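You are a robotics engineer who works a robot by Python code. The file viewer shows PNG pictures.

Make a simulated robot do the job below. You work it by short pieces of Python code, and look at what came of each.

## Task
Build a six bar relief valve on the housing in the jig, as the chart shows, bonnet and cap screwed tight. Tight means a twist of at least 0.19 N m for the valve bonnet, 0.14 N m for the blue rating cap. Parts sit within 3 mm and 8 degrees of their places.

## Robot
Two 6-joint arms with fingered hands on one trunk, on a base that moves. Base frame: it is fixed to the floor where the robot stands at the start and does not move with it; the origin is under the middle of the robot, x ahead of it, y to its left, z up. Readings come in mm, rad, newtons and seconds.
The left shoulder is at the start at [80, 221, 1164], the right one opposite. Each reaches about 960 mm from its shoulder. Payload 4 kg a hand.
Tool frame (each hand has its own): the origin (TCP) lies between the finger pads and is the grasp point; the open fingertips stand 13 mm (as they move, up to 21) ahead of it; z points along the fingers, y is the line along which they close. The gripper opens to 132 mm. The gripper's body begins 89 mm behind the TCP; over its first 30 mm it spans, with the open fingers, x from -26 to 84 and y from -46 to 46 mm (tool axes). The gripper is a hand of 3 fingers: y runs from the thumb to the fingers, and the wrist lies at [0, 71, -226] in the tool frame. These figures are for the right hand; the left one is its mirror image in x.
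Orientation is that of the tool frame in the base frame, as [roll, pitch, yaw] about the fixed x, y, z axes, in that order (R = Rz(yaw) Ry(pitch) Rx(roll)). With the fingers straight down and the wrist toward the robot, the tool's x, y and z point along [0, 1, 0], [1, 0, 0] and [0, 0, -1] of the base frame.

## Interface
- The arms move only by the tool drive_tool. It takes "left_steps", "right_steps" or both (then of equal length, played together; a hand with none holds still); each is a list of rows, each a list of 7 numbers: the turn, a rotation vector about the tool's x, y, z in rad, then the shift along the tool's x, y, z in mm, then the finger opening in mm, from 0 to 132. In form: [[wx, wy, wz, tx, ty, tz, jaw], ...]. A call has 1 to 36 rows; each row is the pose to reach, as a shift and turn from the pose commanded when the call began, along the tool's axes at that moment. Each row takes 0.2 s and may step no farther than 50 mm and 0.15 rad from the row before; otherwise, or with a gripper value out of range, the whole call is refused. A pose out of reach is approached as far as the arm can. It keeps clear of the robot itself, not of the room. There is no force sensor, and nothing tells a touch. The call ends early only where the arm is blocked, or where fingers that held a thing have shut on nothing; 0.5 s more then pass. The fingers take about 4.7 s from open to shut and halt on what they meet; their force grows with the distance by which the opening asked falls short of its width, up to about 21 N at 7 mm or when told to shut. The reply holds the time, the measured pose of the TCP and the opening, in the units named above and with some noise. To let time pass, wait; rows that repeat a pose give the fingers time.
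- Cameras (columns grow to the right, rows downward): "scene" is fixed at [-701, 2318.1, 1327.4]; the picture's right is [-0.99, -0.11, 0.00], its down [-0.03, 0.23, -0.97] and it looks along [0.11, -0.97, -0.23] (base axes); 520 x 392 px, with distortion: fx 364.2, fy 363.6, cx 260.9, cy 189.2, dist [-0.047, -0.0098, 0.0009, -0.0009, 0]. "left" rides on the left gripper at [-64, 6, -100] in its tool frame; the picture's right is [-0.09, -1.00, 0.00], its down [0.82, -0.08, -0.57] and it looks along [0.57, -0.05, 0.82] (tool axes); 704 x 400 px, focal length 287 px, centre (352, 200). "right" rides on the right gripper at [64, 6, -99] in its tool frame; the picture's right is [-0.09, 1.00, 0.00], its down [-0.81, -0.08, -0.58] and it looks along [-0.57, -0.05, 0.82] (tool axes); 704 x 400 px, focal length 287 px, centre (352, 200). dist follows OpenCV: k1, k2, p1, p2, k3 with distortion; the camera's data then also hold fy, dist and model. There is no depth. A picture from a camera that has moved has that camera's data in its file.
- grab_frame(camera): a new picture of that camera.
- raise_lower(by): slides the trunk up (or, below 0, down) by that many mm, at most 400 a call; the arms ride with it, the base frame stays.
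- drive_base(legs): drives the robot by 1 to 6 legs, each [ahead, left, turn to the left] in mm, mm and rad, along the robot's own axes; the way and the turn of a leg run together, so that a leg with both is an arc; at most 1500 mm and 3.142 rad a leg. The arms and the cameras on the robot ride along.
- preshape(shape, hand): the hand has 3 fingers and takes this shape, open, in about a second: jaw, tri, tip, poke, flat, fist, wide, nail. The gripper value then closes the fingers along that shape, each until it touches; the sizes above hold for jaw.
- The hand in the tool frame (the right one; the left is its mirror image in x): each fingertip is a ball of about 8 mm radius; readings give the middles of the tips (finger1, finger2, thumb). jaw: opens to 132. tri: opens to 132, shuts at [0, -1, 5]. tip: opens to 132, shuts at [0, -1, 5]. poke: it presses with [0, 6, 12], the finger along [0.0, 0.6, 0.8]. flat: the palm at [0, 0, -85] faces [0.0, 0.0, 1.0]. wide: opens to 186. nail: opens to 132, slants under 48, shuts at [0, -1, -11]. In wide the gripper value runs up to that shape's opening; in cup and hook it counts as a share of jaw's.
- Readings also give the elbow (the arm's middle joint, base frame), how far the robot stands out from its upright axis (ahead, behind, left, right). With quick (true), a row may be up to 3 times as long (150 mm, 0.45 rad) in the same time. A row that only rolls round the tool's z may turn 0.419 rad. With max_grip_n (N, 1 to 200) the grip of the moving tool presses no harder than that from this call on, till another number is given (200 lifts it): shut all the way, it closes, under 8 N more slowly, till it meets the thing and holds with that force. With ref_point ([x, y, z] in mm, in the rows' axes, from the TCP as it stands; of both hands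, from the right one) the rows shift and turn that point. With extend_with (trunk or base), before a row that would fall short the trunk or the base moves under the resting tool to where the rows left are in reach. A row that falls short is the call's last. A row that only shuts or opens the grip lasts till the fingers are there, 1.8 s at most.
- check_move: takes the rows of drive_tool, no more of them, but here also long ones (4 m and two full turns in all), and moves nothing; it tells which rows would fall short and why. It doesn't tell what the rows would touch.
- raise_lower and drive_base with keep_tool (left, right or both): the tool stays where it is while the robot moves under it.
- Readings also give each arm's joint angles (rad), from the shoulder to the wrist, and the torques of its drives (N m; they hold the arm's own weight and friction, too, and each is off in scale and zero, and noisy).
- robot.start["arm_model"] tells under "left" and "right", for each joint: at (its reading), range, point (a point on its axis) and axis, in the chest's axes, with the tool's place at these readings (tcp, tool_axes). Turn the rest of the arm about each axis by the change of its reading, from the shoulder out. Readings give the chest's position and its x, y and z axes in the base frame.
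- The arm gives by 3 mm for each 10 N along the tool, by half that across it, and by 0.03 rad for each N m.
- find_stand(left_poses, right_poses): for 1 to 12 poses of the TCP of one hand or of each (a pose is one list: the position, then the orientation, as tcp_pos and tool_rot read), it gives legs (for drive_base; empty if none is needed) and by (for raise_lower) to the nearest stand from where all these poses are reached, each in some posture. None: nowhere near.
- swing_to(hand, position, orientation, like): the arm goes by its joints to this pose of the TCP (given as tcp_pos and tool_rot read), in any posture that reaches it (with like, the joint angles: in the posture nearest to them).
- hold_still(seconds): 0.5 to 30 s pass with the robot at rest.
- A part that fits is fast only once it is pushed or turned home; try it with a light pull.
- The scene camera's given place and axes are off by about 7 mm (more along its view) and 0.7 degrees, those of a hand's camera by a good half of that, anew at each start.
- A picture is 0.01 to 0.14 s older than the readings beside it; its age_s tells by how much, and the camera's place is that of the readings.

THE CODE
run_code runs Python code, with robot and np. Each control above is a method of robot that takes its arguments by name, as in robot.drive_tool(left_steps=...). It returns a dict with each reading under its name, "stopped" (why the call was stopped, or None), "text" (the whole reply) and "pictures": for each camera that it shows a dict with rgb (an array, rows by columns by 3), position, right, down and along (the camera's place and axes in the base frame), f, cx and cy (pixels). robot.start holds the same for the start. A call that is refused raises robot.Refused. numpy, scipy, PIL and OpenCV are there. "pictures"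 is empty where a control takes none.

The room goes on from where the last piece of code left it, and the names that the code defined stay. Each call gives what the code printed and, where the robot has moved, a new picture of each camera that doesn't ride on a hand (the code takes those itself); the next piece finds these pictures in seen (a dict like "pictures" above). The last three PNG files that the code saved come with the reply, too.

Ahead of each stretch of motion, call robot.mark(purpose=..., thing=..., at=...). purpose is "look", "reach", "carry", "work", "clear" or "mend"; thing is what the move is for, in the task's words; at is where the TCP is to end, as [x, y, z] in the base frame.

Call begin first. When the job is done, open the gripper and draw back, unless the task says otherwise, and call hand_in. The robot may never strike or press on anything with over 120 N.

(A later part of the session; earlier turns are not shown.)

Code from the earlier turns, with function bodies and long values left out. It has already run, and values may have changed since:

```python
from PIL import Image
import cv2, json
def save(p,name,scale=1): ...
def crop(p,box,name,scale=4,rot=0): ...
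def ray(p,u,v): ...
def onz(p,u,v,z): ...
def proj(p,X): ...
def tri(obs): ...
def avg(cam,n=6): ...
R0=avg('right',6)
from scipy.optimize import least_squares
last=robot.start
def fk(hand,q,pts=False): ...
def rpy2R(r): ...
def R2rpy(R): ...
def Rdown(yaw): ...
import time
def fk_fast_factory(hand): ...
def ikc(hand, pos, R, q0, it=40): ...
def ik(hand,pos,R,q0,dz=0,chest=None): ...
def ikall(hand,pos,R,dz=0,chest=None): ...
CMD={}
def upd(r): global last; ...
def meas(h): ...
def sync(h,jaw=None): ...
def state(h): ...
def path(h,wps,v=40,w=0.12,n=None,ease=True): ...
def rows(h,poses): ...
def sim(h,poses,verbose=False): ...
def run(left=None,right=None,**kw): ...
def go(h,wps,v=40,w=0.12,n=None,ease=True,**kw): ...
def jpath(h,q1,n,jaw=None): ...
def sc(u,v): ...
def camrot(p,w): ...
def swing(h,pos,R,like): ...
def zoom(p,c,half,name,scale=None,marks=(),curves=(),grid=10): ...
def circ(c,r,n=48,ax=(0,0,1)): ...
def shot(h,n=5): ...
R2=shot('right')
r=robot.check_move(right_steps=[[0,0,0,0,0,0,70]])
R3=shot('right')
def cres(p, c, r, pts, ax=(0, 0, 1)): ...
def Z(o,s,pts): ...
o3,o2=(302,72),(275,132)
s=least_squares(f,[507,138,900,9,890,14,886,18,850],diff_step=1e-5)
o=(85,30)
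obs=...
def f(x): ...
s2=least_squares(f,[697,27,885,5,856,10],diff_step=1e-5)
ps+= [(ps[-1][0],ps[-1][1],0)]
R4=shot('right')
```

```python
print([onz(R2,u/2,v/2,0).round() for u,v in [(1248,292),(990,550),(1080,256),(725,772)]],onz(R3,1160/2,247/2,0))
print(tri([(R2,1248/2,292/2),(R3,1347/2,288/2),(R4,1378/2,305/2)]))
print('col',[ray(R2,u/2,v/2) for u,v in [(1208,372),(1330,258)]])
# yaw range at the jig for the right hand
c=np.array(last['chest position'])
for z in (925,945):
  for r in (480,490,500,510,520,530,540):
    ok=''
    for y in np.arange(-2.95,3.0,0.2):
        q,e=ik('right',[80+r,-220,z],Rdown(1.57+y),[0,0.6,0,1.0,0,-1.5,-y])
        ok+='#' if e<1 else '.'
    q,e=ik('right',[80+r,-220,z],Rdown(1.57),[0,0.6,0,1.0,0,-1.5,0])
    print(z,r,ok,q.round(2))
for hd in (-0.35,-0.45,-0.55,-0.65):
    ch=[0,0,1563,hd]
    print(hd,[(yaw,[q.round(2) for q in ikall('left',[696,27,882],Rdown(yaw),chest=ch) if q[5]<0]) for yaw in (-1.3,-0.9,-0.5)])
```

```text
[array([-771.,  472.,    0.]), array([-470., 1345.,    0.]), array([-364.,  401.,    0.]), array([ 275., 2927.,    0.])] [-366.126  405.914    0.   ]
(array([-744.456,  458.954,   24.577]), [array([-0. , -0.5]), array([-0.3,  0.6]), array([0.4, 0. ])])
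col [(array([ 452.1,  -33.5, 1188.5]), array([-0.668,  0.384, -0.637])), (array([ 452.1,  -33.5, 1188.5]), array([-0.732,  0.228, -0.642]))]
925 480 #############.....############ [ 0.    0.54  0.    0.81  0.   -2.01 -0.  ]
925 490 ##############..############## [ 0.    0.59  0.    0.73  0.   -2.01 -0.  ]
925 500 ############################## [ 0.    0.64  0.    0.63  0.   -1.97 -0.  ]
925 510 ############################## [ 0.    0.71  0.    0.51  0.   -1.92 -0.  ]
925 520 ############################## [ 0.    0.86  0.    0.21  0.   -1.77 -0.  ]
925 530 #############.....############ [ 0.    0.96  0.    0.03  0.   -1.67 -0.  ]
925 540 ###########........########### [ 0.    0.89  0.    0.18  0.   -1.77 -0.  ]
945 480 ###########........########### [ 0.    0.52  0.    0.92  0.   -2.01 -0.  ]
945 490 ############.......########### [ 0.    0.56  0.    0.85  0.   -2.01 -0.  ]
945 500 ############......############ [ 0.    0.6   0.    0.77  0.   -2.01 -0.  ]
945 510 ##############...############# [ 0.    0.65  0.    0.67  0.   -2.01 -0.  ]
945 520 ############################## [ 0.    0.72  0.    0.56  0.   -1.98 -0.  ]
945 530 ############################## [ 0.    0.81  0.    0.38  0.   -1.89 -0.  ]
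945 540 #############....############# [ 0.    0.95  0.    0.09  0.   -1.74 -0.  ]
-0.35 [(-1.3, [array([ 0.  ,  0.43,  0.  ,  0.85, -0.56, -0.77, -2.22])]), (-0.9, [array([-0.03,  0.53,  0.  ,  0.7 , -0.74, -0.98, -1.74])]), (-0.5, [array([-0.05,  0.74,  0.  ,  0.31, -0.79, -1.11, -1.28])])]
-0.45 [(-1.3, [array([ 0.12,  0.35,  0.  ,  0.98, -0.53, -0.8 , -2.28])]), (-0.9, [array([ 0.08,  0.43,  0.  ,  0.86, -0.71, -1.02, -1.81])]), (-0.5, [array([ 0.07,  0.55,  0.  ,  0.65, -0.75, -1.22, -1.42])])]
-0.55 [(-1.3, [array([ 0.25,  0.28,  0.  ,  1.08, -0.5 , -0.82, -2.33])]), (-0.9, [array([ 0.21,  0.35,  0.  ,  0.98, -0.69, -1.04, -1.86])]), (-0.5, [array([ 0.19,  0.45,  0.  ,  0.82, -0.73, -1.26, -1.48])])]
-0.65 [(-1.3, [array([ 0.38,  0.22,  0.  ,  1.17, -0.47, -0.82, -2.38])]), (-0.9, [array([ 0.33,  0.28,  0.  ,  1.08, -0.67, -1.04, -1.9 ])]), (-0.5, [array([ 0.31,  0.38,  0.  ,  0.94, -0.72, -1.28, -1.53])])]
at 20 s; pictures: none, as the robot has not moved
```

```python
for yaw in (-0.9,-1.3):
    ps=[(np.array([450,150,960.]),Rdown(-1.42),0),(np.array([293,272,960.]),Rdown(yaw),0),(np.array([293,272,862.]),Rdown(yaw),0)]
    print(robot.check_move(right_steps=rows('right',ps))['text'],sim('right',ps))
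zoom(R4,(356,180),62,'a.png')
print(R4['R'].T@(R4['position']-R4['tcp']))
```

```text
every row is in reach
right fingertips at the last pose, as now bent (base frame): [[282.0, 248.0, 857.0], [268.0, 268.0, 857.0], [310.0, 286.0, 859.0]] (np.float64(0.0), array([-1.23,  0.33,  0.  ,  0.95, -0.53, -0.74, -2.28]))
every row is in reach
right fingertips at the last pose, as now bent (base frame): [[274.0, 254.0, 857.0], [269.0, 278.0, 857.0], [314.0, 278.0, 859.0]] (np.float64(0.0), array([-1.27,  0.4 ,  0.  ,  0.84, -0.72, -0.96, -1.8 ]))
a.png origin 294 118 scale 8
[ 63.547   6.286 -97.547]
at 20 s; pictures: scene, a.png
```

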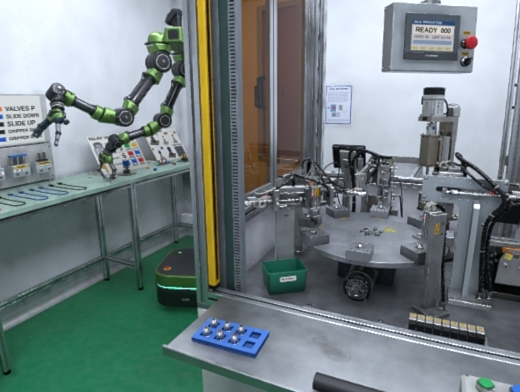

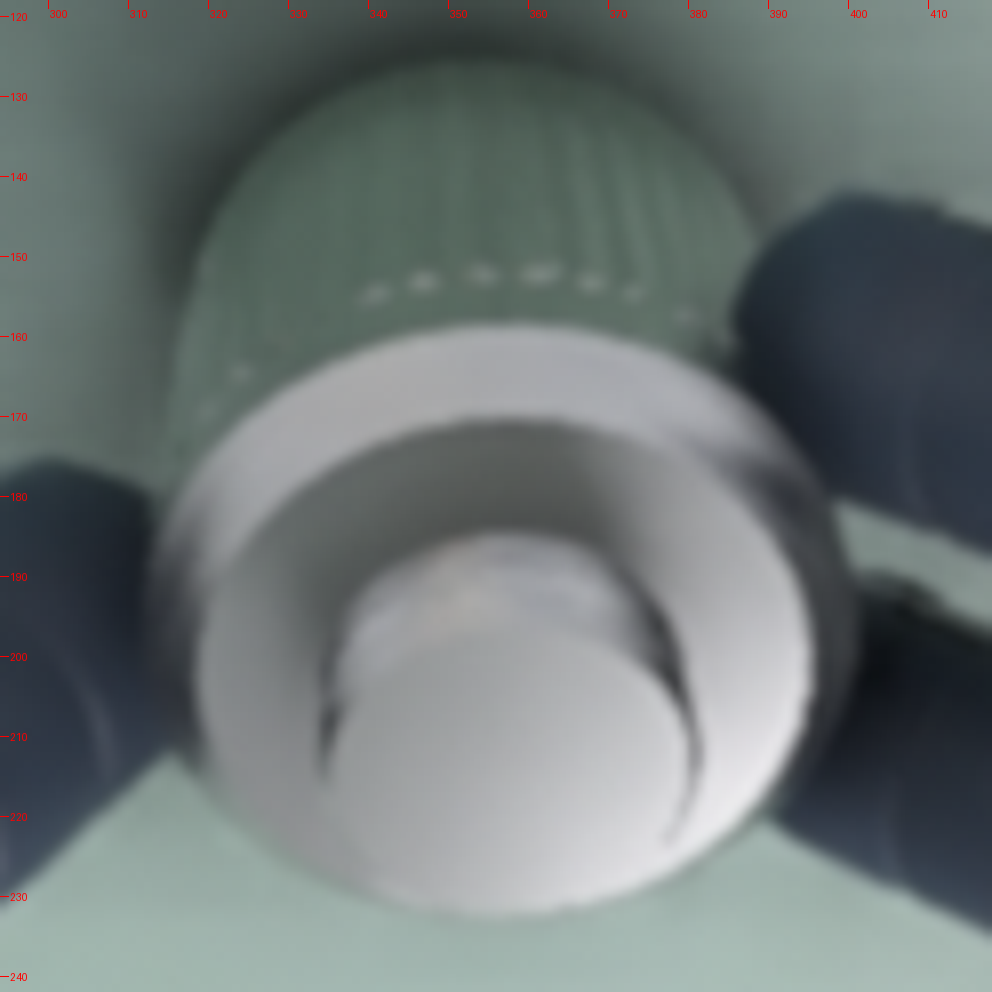

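```python
N=13
pr=path('right',[([506.8,133.1,905],None,0),([500,125,980],None,0),([470,70,1060],Rdown(-1.6),0)],n=N)
pl=path('left',[([241,699,1130],Rdown(0.07),132)],n=N)
print(sim('right',pr),sim('left',pl))
c=robot.check_move(right_steps=rows('right',pr),left_steps=rows('left',pl));print(c['text'])
if 'every row is in reach' in c['text']:
    robot.mark(purpose='carry',thing='valve bonnet',at=[470,70,1060])
    run(left=pl,right=pr)
    R5=shot('right');zoom(R5,(356,180),62,'a.png');print(R5['tips']);save(R5,'b.png',2)
    L2=shot('left');save(L2,'c.png',2)
```

```text
(np.float64(0.1), array([-0.74,  0.16,  0.  ,  1.77, -0.47, -1.41, -2.42])) (np.float64(0.3), array([ 1.18,  0.24,  0.  ,  1.88, -0.29, -1.48, -2.75]))
every row is in reach
left fingertips at the last pose, as now bent (base frame): [[234.0, 623.0, 1126.0], [258.0, 625.0, 1126.0], [235.0, 773.0, 1126.0]]
right fingertips at the last pose, as now bent (base frame): [[447.0, 59.0, 1055.0], [448.0, 83.0, 1055.0], [492.0, 69.0, 1057.0]]
left tcp [241.6, 698.3, 1130.7] rot [3.135, -0.003, 0.074] w 131.9 q [1.187, 0.246, 0.0, 1.883, -0.284, -1.489, -2.751] t 23.1 stopped None
  err [ 0.6 -0.7  0.7] [-0.006 -0.003  0.004]
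right tcp [470.6, 68.9, 1060.3] rot [-3.14, -0.001, -1.596] w 29.0 q [-0.742, 0.159, 0.0, 1.777, -0.469, -1.408, -2.424] t 23.1 stopped None
  err [ 0.6 -1.1  0.3] [-0.001 -0.002  0.004]
a.png origin 294 118 scale 8
[[ 12.   21.8   4.7]
 [-11.6  21.    4.5]
 [ -0.3 -21.1   3.1]]
at 23 s; pictures: scene, a.png, b.png, c.png
```

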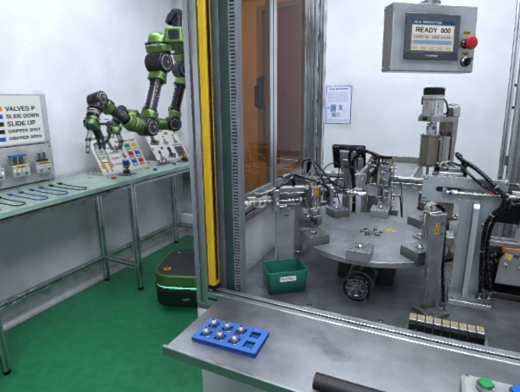

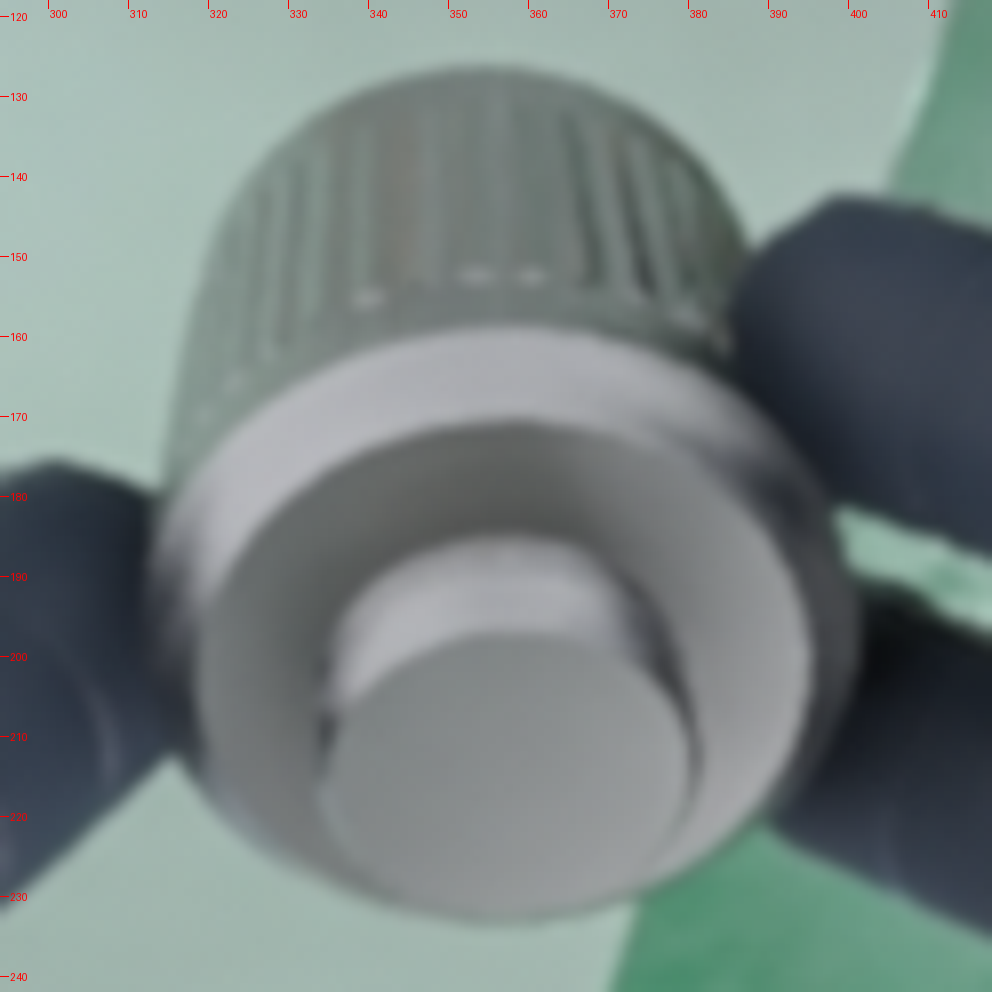

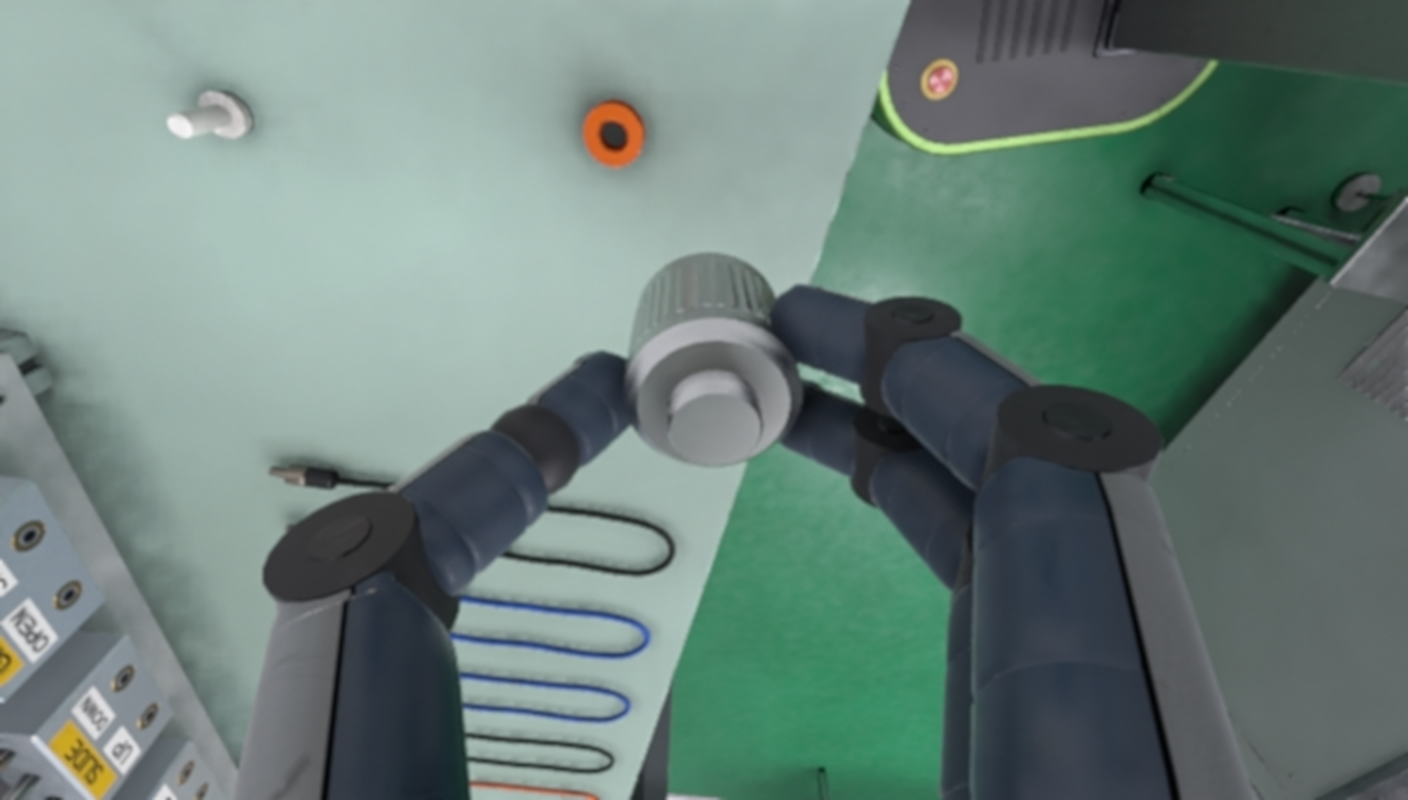

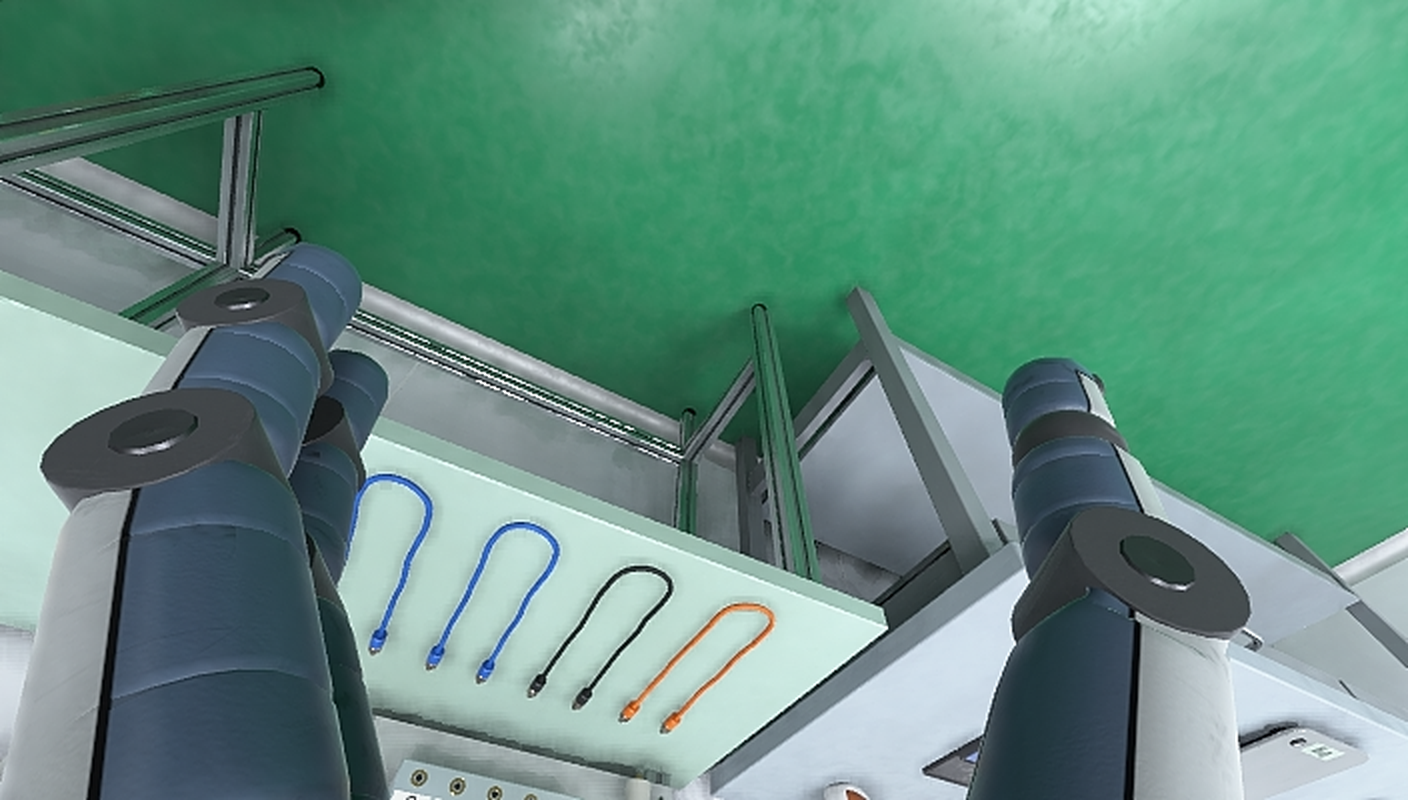

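```python
robot.mark(purpose='reach',thing='poppet',at=[640,40,1130])
r=upd(robot.drive_base(legs=[[53,-231,-0.87]]));print(r['text']);sync('left');sync('right')
if not r['stopped']:
    r=upd(robot.preshape(shape='tip',hand='left'));print(r['left_fingertips']);state('left');state('right')
L3=shot('left');save(L3,'a.png',2);R6=shot('right');save(R6,'b.png',2)
```

```text
time_s: 26.3
left_tcp_pos: [641.2, 38.9, 1130.7]
left_tool_rot: [3.14, -0.003, -0.8]
left_gripper_width: 131.9
left_shape: jaw
left_fingertips: [[-12.1, 74.5, 4.8], [12.5, 74.0, 4.0], [0.2, -75.6, 4.4]]
left_joint angles: [1.187, 0.241, 0.0, 1.888, -0.281, -1.485, -2.758]
left_joint torques: [1.33, 13.3, -1.71, 10.6, -0.03, 0.63, -0.15]
left_elbow: [290.5, -102.0, 1208.4]
right_tcp_pos: [309.9, -539.7, 1060.3]
right_tool_rot: [-3.141, 0.001, -2.465]
right_gripper_width: 29.0
right_shape: jaw
right_fingertips: [[12.0, 21.8, 4.7], [-11.6, 21.0, 4.5], [-0.3, -21.1, 3.1]]
right_joint angles: [-0.742, 0.159, 0.0, 1.777, -0.469, -1.408, -2.424]
right_joint torques: [-2.03, 12.19, -0.29, 6.8, -0.55, 0.25, 0.14]
right_elbow: [-67.8, -443.1, 1200.5]
trunk travel left (down, up): [-816.0, 24.0]
robot x, y, heading: [-47.1, -228.0, -0.872]
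stands out: [535.0, 290.0, 784.0, 321.0]
chest position: [-44.8, -227.8, 1563.6]
chest axes: [[0.6467, -0.7627, -0.0018], [0.7627, 0.6467, -0.0008], [0.0018, -0.0009, 1.0]]
[[-12.1, 74.5, 4.8], [12.5, 74.0, 4.0], [0.2, -75.6, 4.4]]
left tcp [641.7, 40.2, 1131.9] rot [3.139, -0.005, -0.8] w 131.9 q [1.187, 0.241, 0.0, 1.887, -0.281, -1.484, -2.758] t 27.2 stopped None
right tcp [309.9, -540.3, 1060.1] rot [-3.14, 0.001, -2.465] w 29.0 q [-0.742, 0.159, 0.0, 1.777, -0.469, -1.41, -2.424] t 27.2 stopped None
at 27 s; pictures: scene, a.png, b.png
```

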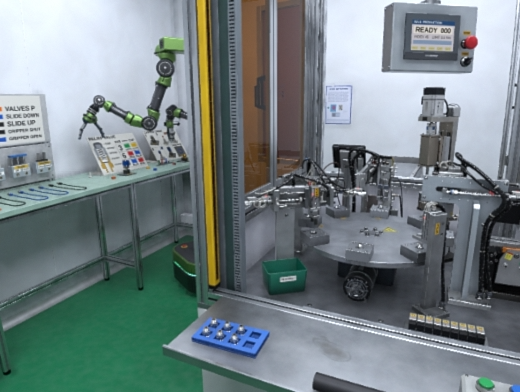

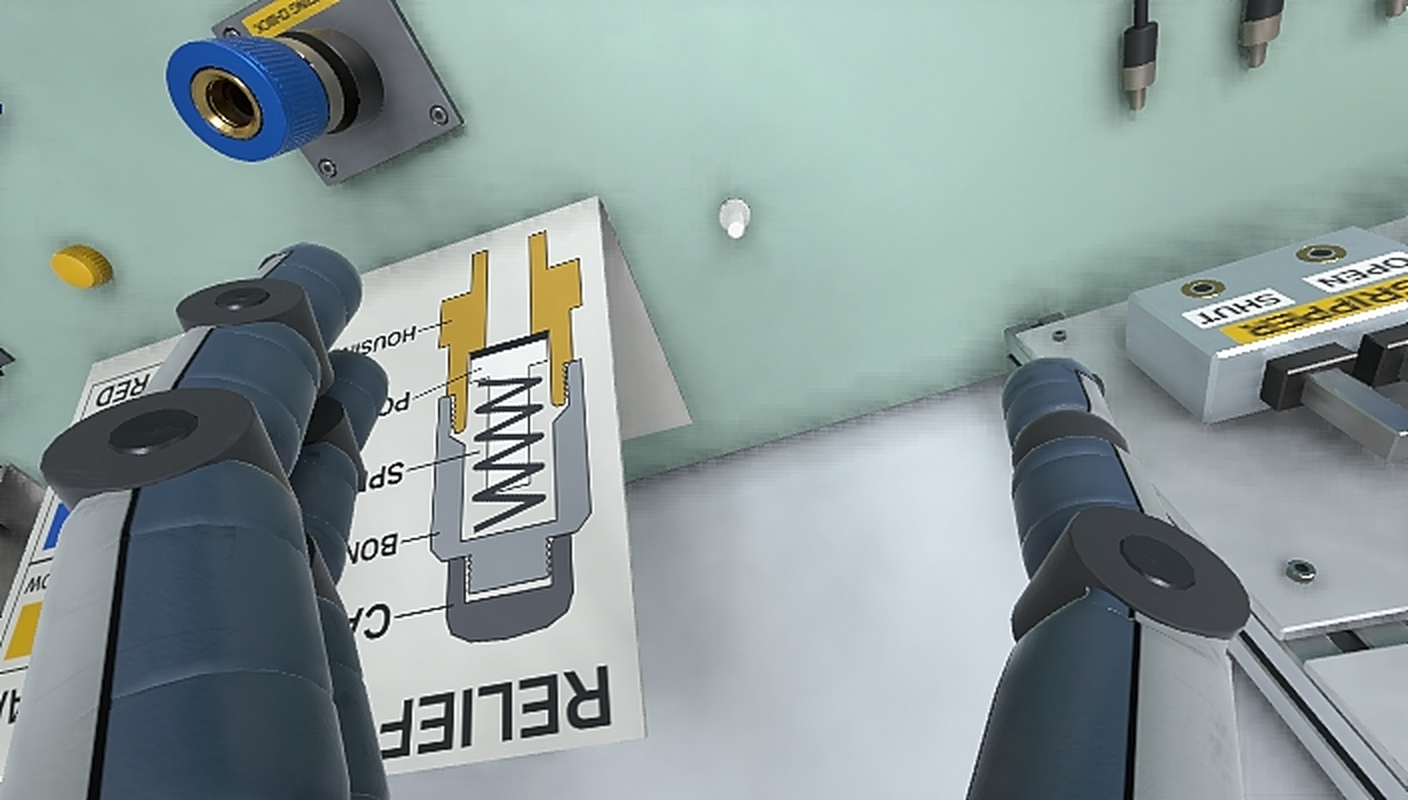

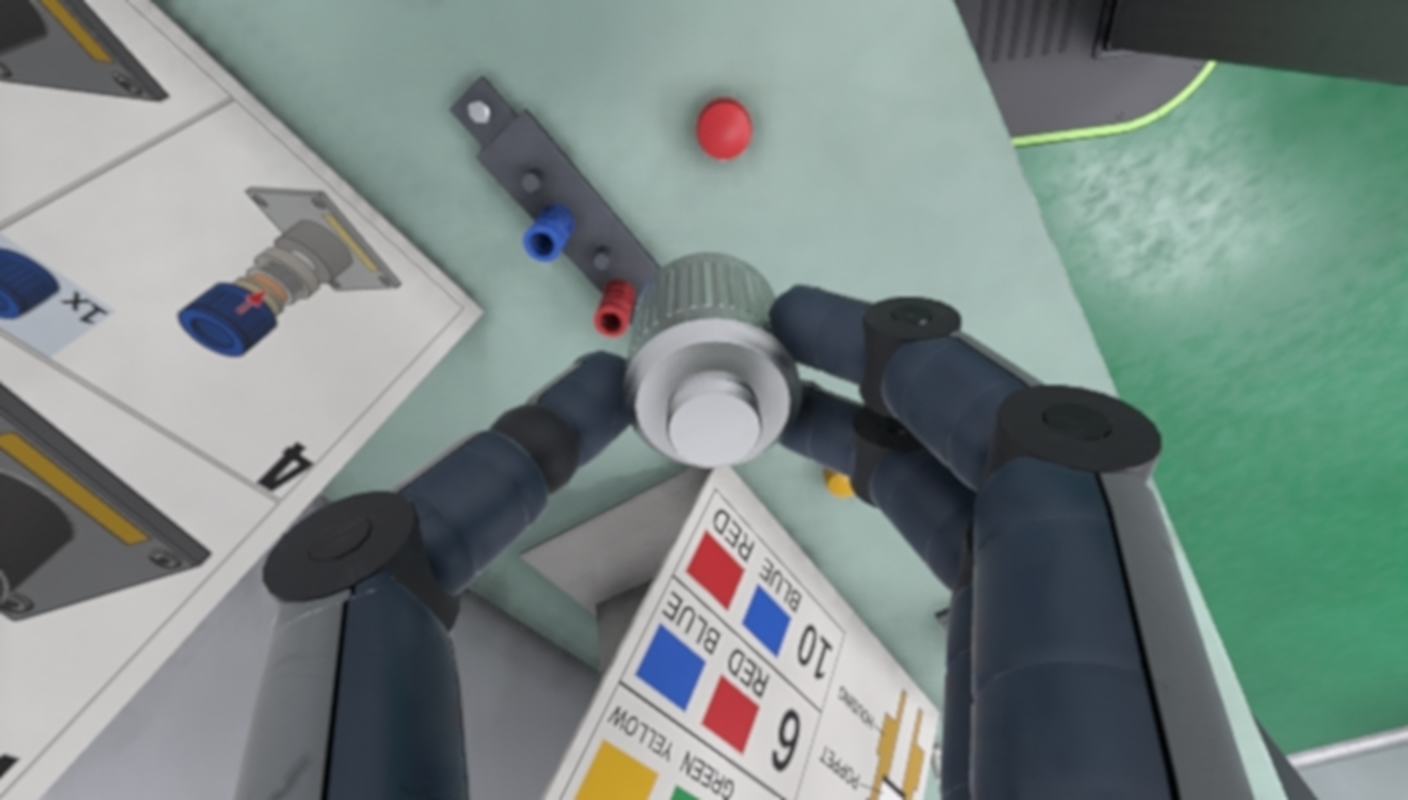

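```python
A=onz(L3,597/2,197/2,851);B=onz(L3,95/2,360/2,851);Cb=onz(L3,692/2,423/2,851)
e1=(B-A)/np.linalg.norm(B-A);o,d=ray(L3,645/2,738/2);T=o+d*((A-o)@e1)/(d@e1)
print(A,B,Cb,T,onz(R6,720/2,465/2,851))
e2=(T-A)/np.linalg.norm(T-A)
sc_=4;W,H=180,int(np.linalg.norm(T-A))
uu,vv=np.meshgrid(np.arange(W*sc_)/sc_,H-np.arange(H*sc_)/sc_)
X=A+uu[...,None]*e1+vv[...,None]*e2
m=proj(L3,X.reshape(-1,3)).reshape(H*sc_,W*sc_,2).astype(np.float32)-0.5
Image.fromarray(cv2.remap(L3['rgb'],m[...,0],m[...,1],cv2.INTER_CUBIC)).save('a.png')
zoom(L3,(368,109),20,'b.png',curves=[proj(L3,circ([696.4,26.6,884],5.2)),proj(L3,circ([696.4,26.6,857],10.1))])
print('chart2',onz(R6,483/2,313/2,851),onz(R6,158/2,0,851),'spring',tri([(R6,611/2,320/2),(R0,410.2,166)]),'blue',tri([(R6,542/2,242/2),(R0,428.5,177.7)]))
print('chuck',onz(L3,385/2,70/2,856))
```

```text
[628.825 -40.187 851.   ] [ 462.516 -424.651  851.   ] [ 807.341 -114.977  851.   ] [ 768.39  -100.56  1115.576] [ 476.91  -414.018  851.   ]
b.png origin 348 89 scale 25
chart2 [ 455.79  -598.776  851.   ] [ 389.214 -774.083  851.   ] spring (array([ 351.083, -518.366,  879.533]), [array([ 40.4, -29. ]), array([21.7, 11.9])]) blue (array([ 390.19 , -580.669,  802.051]), [array([ 16.5, -15.1]), array([10.9,  4.7])])
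chuck [501.789 -78.25  856.   ]
at 27 s; pictures: a.png, b.png
```

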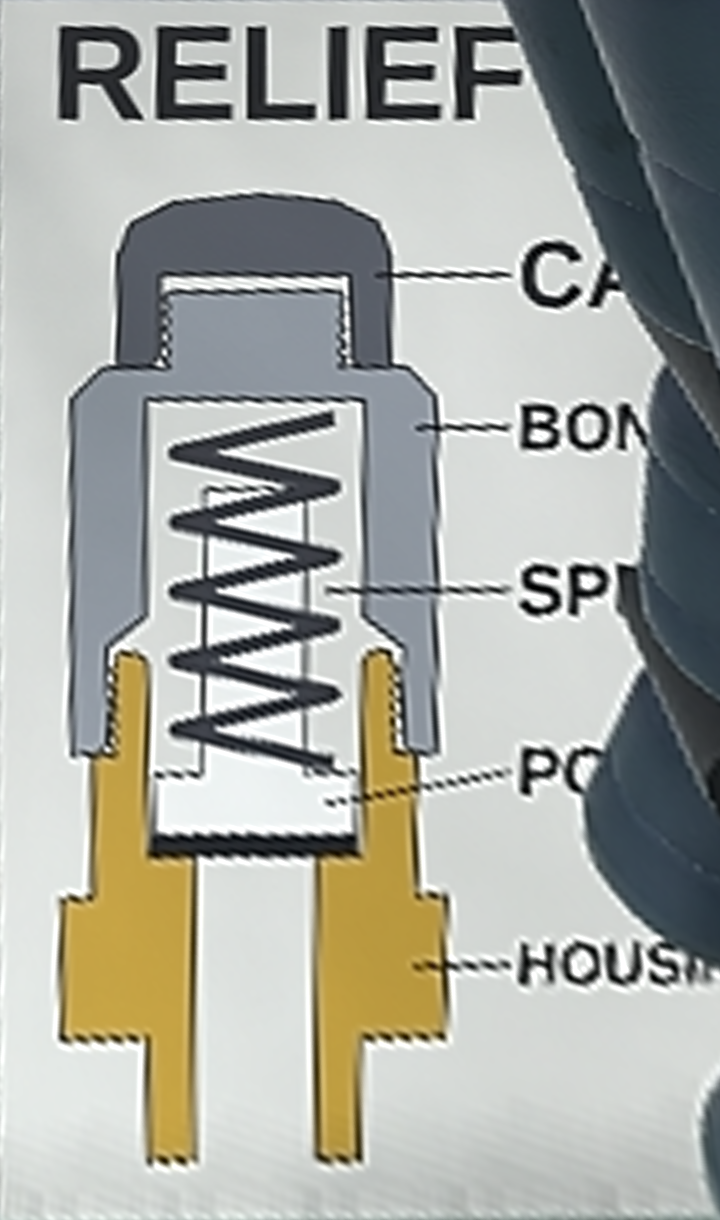

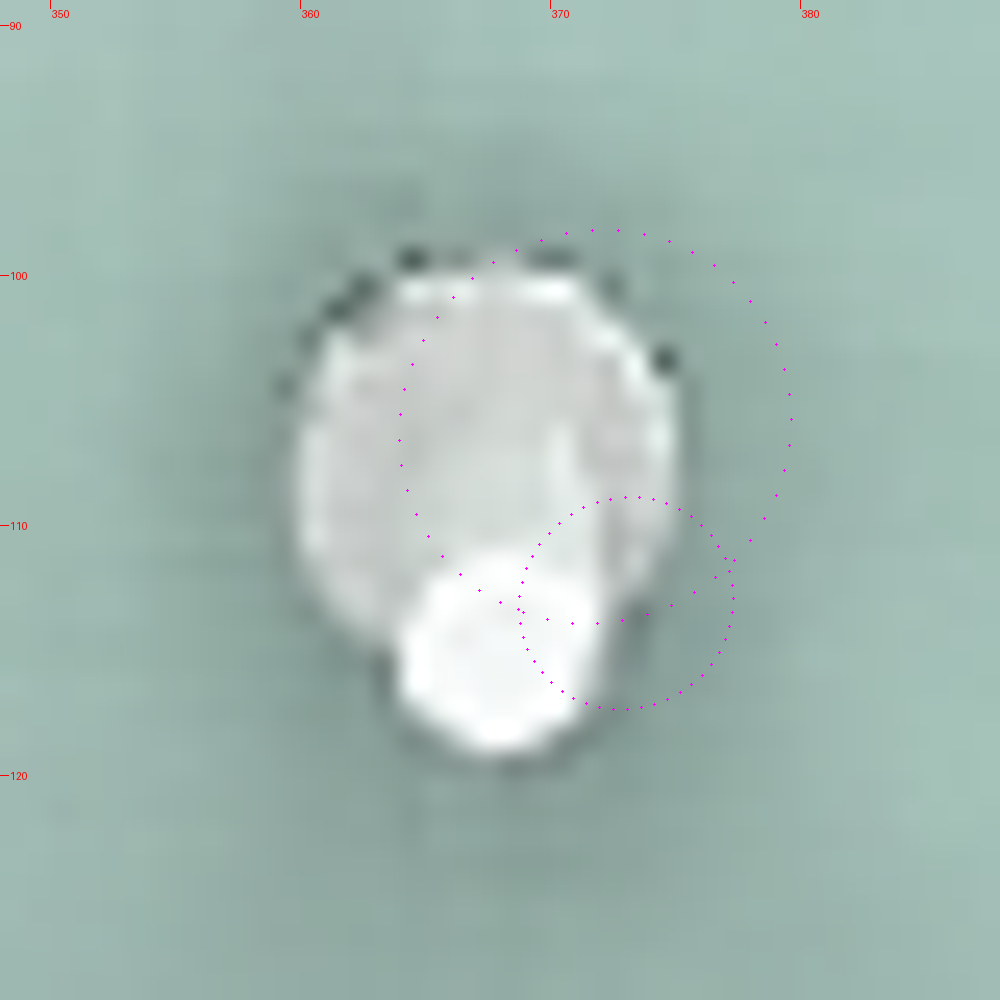

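```python
print(onz(L3,368,115,887),onz(L3,367.5,108.2,859))
N=9
pl=path('left',[([693,22,945],Rdown(-0.95),45)],n=N)
pr=path('right',[([205,-745,1000],Rdown(-2.62),0)],n=N)
print(sim('right',pr),sim('left',pl))
c=robot.check_move(right_steps=rows('right',pr),left_steps=rows('left',pl));print(c['text'])
if 'every row is in reach' in c['text']:
    robot.mark(purpose='reach',thing='poppet',at=[693,21,885])
    run(left=pl,right=pr);time.sleep(0.6)
    L4=shot('left');save(L4,'a.png',2);print(L4['tips'])
    R7=shot('right');save(R7,'b.png',2)
```

```text
[693.275  21.062 887.   ] [694.231  21.068 859.   ]
(np.float64(0.3), array([-0.22,  0.1 ,  0.  ,  1.66, -0.28, -1.13, -2.71])) (np.float64(0.0), array([ 1.13,  0.27,  0.  ,  1.29, -0.29, -0.91, -2.68]))
every row is in reach
left fingertips at the last pose, as now bent (base frame): [[626.0, -10.0, 940.0], [640.0, -30.0, 940.0], [754.0, 67.0, 941.0]]
right fingertips at the last pose, as now bent (base frame): [[184.0, -733.0, 995.0], [205.0, -722.0, 995.0], [216.0, -764.0, 997.0]]
left tcp [693.7, 22.0, 945.8] rot [3.14, -0.003, -0.947] w 39.3 q [1.136, 0.269, 0.0, 1.295, -0.281, -0.918, -2.69] t 29.6 stopped None
  err [0.7 0.  0.8] [-0.003 -0.     0.003]
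right tcp [204.3, -746.9, 999.4] rot [3.139, -0.005, -2.62] w 29.0 q [-0.213, 0.099, 0.0, 1.672, -0.278, -1.131, -2.712] t 29.6 stopped None
  err [-0.7 -1.9 -0.6] [-0.     0.006 -0.   ]
[[-11.8  26.9   4.1]
 [ 11.9  27.    4.3]
 [ -0.1 -22.9   2.4]]
at 30 s; pictures: scene, a.png, b.png
```

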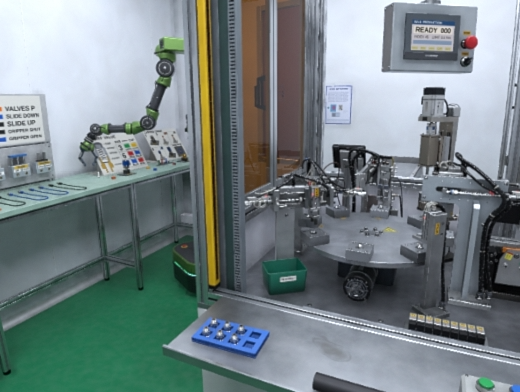

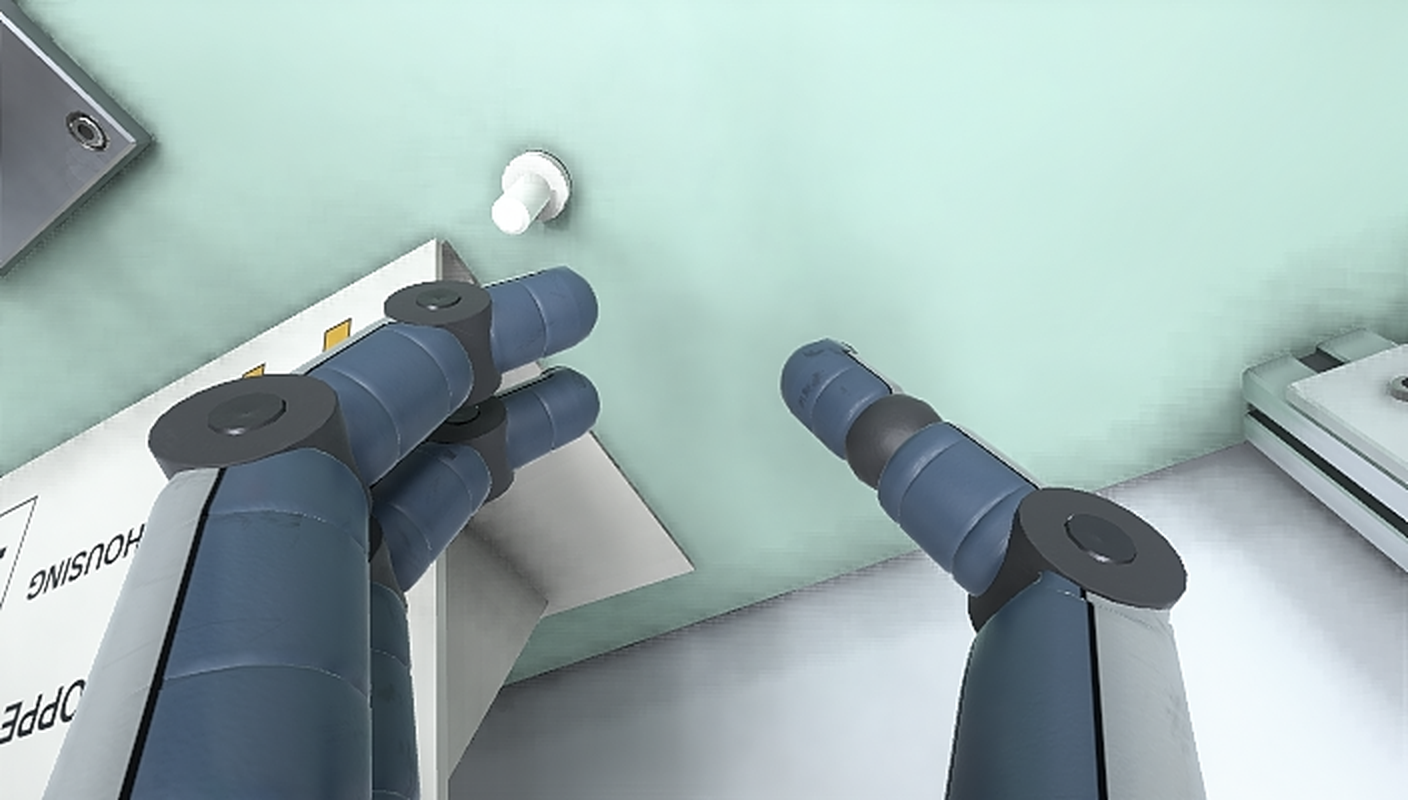

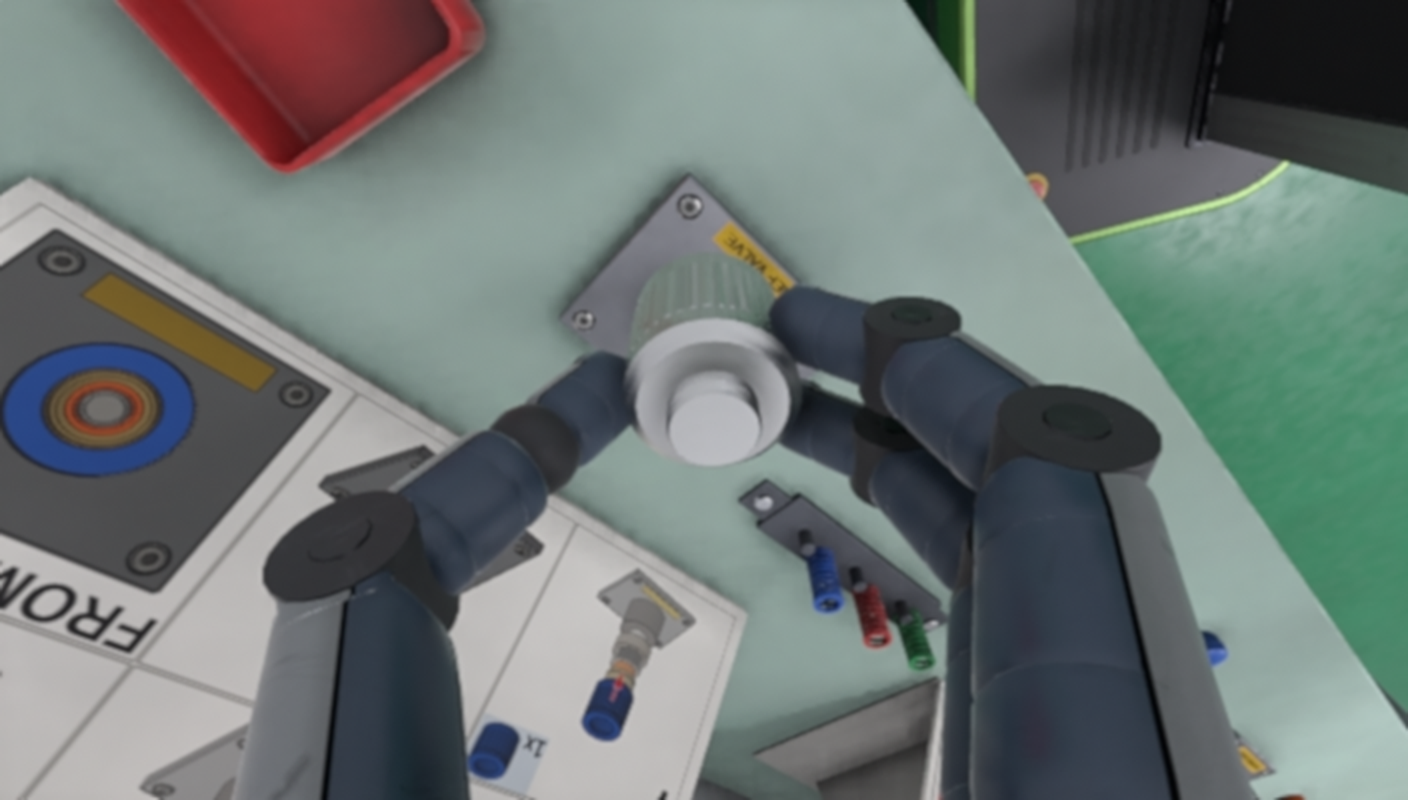

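```python
print(L4['position'],L4['sd'],L4['R'].T@(L4['position']-L4['tcp']))
print('A',onz(L4,438/2,240/2,851),A,'back',onz(L4,694/2,569/2,851),Cb,'poppet',onz(L4,511/2,214/2,887),onz(L4,536/2,187/2,859))
print('screw',onz(L4,86/2,131/2,857),onz(L3,438/2,115/2,857))
L4b=shot('left');save(L4b,'a.png',2);print(L4b['position'])
S2=avg('scene',6);crop(S2,(60,100,195,200),'b.png',9)
```

```text
[ 650.4   71.3 1045.6] [0. 0. 0.] [-65.008   6.507 -99.985]
A [626.273 -42.429 851.   ] [628.825 -40.187 851.   ] back [ 808.286 -118.366  851.   ] [ 807.341 -114.977  851.   ] poppet [642.575  -1.295 887.   ] [642.804  -1.416 859.   ]
screw [531.155 -77.797 857.   ] [534.95  -74.732 857.   ]
[ 650.4   71.3 1045.6]
at 30 s; pictures: a.png, b.png
```

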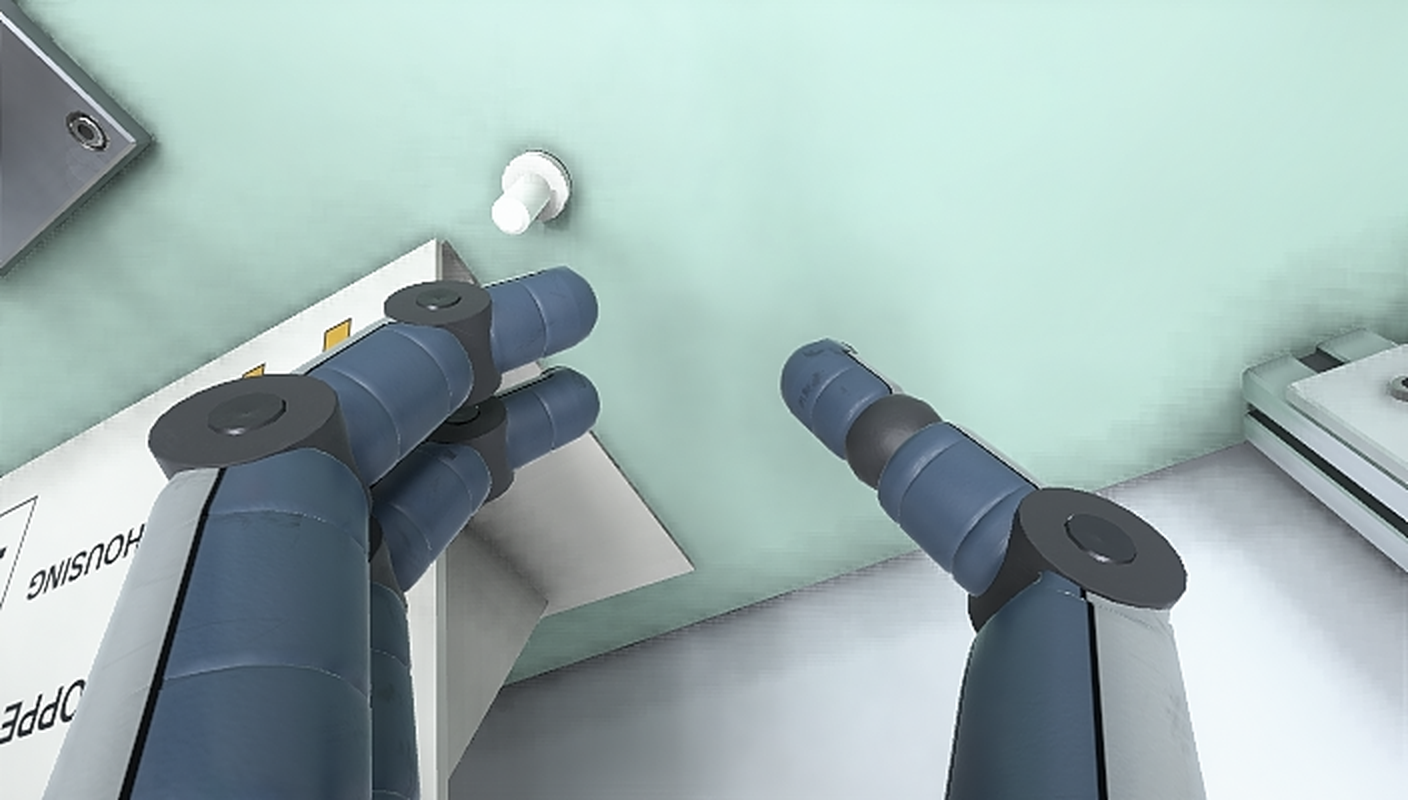

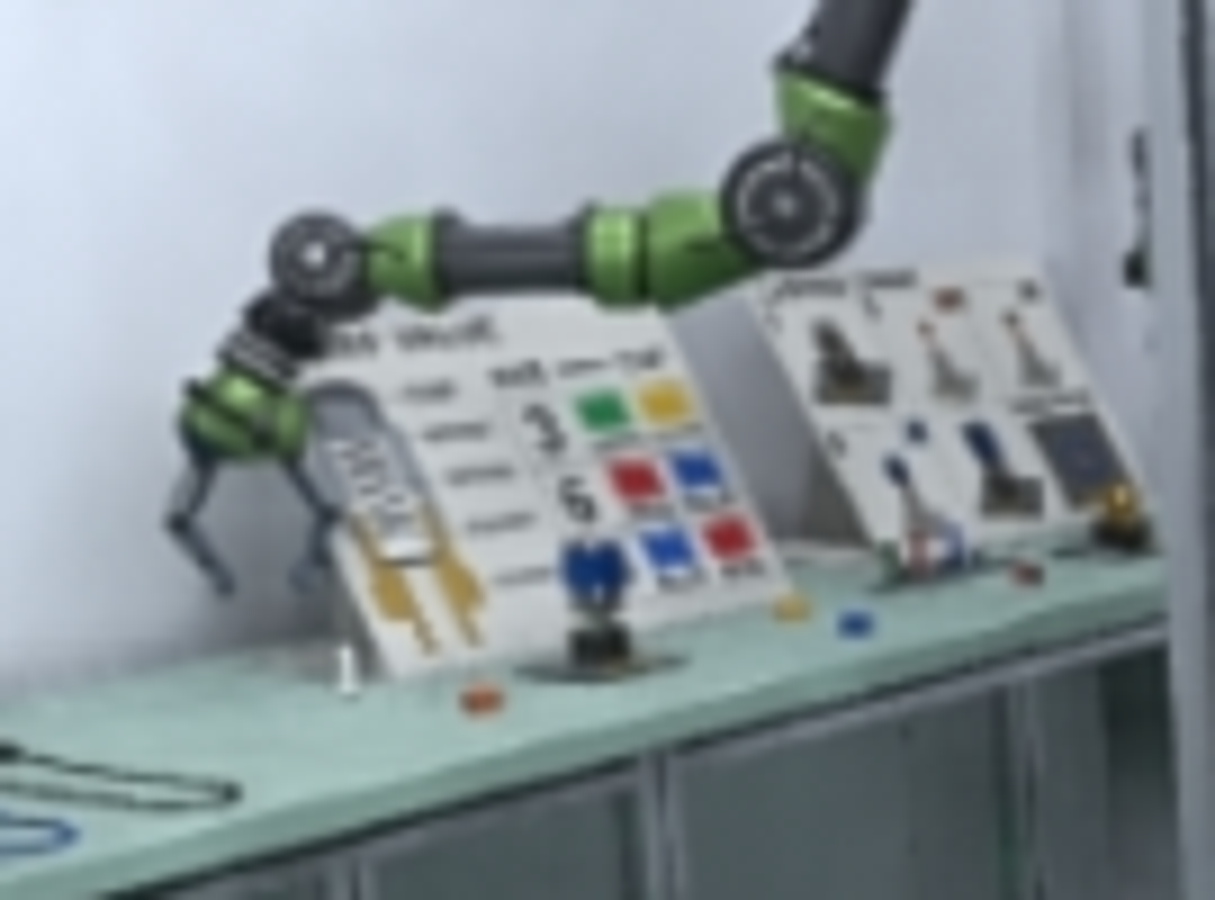

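```python
def tipcurves(p,r=7.5,tips=None):
    return [proj(p,circ(p['tcp']+p['R']@t,r,ax=p['tcp']+p['R']@t-p['position'])) for t in (p['tips'] if tips is None else tips)]
zoom(L4b,(345,175),(100,50),'a.png',scale=7,curves=tipcurves(L4b))
zoom(L4b,(266,96),25,'b.png',curves=[proj(L4b,circ([642.6,-1.3,z],r)) for z,r in ((887,5),(859,10),(851,10))])
zoom(L3,(352,170),(230,70),'c.png',scale=3,curves=tipcurves(L3))
r=robot.check_move(left_steps=[[0,0,0,0,0,0,45]]);print(r['text']);print((np.array(r['left fingertips at the last pose, as now bent (base frame)'])-CMD['left'][0])@CMD['left'][1])
print(L3['R'].T@(L3['position']-L3['tcp']))
```

```text
a.png origin 245 125 scale 7
b.png origin 241 71 scale 20
c.png origin 122 100 scale 3
every row is in reach
left fingertips at the last pose, as now bent (base frame): [[663.0, 16.0, 940.0], [677.0, -4.0, 940.0], [715.0, 39.0, 942.0]]
[[-12.57   27.893   5.   ]
 [ 11.842  28.138   5.   ]
 [ -1.031 -27.784   3.   ]]
[-64.7     6.366 -96.909]
at 30 s; pictures: scene, a.png, b.png, c.png
```

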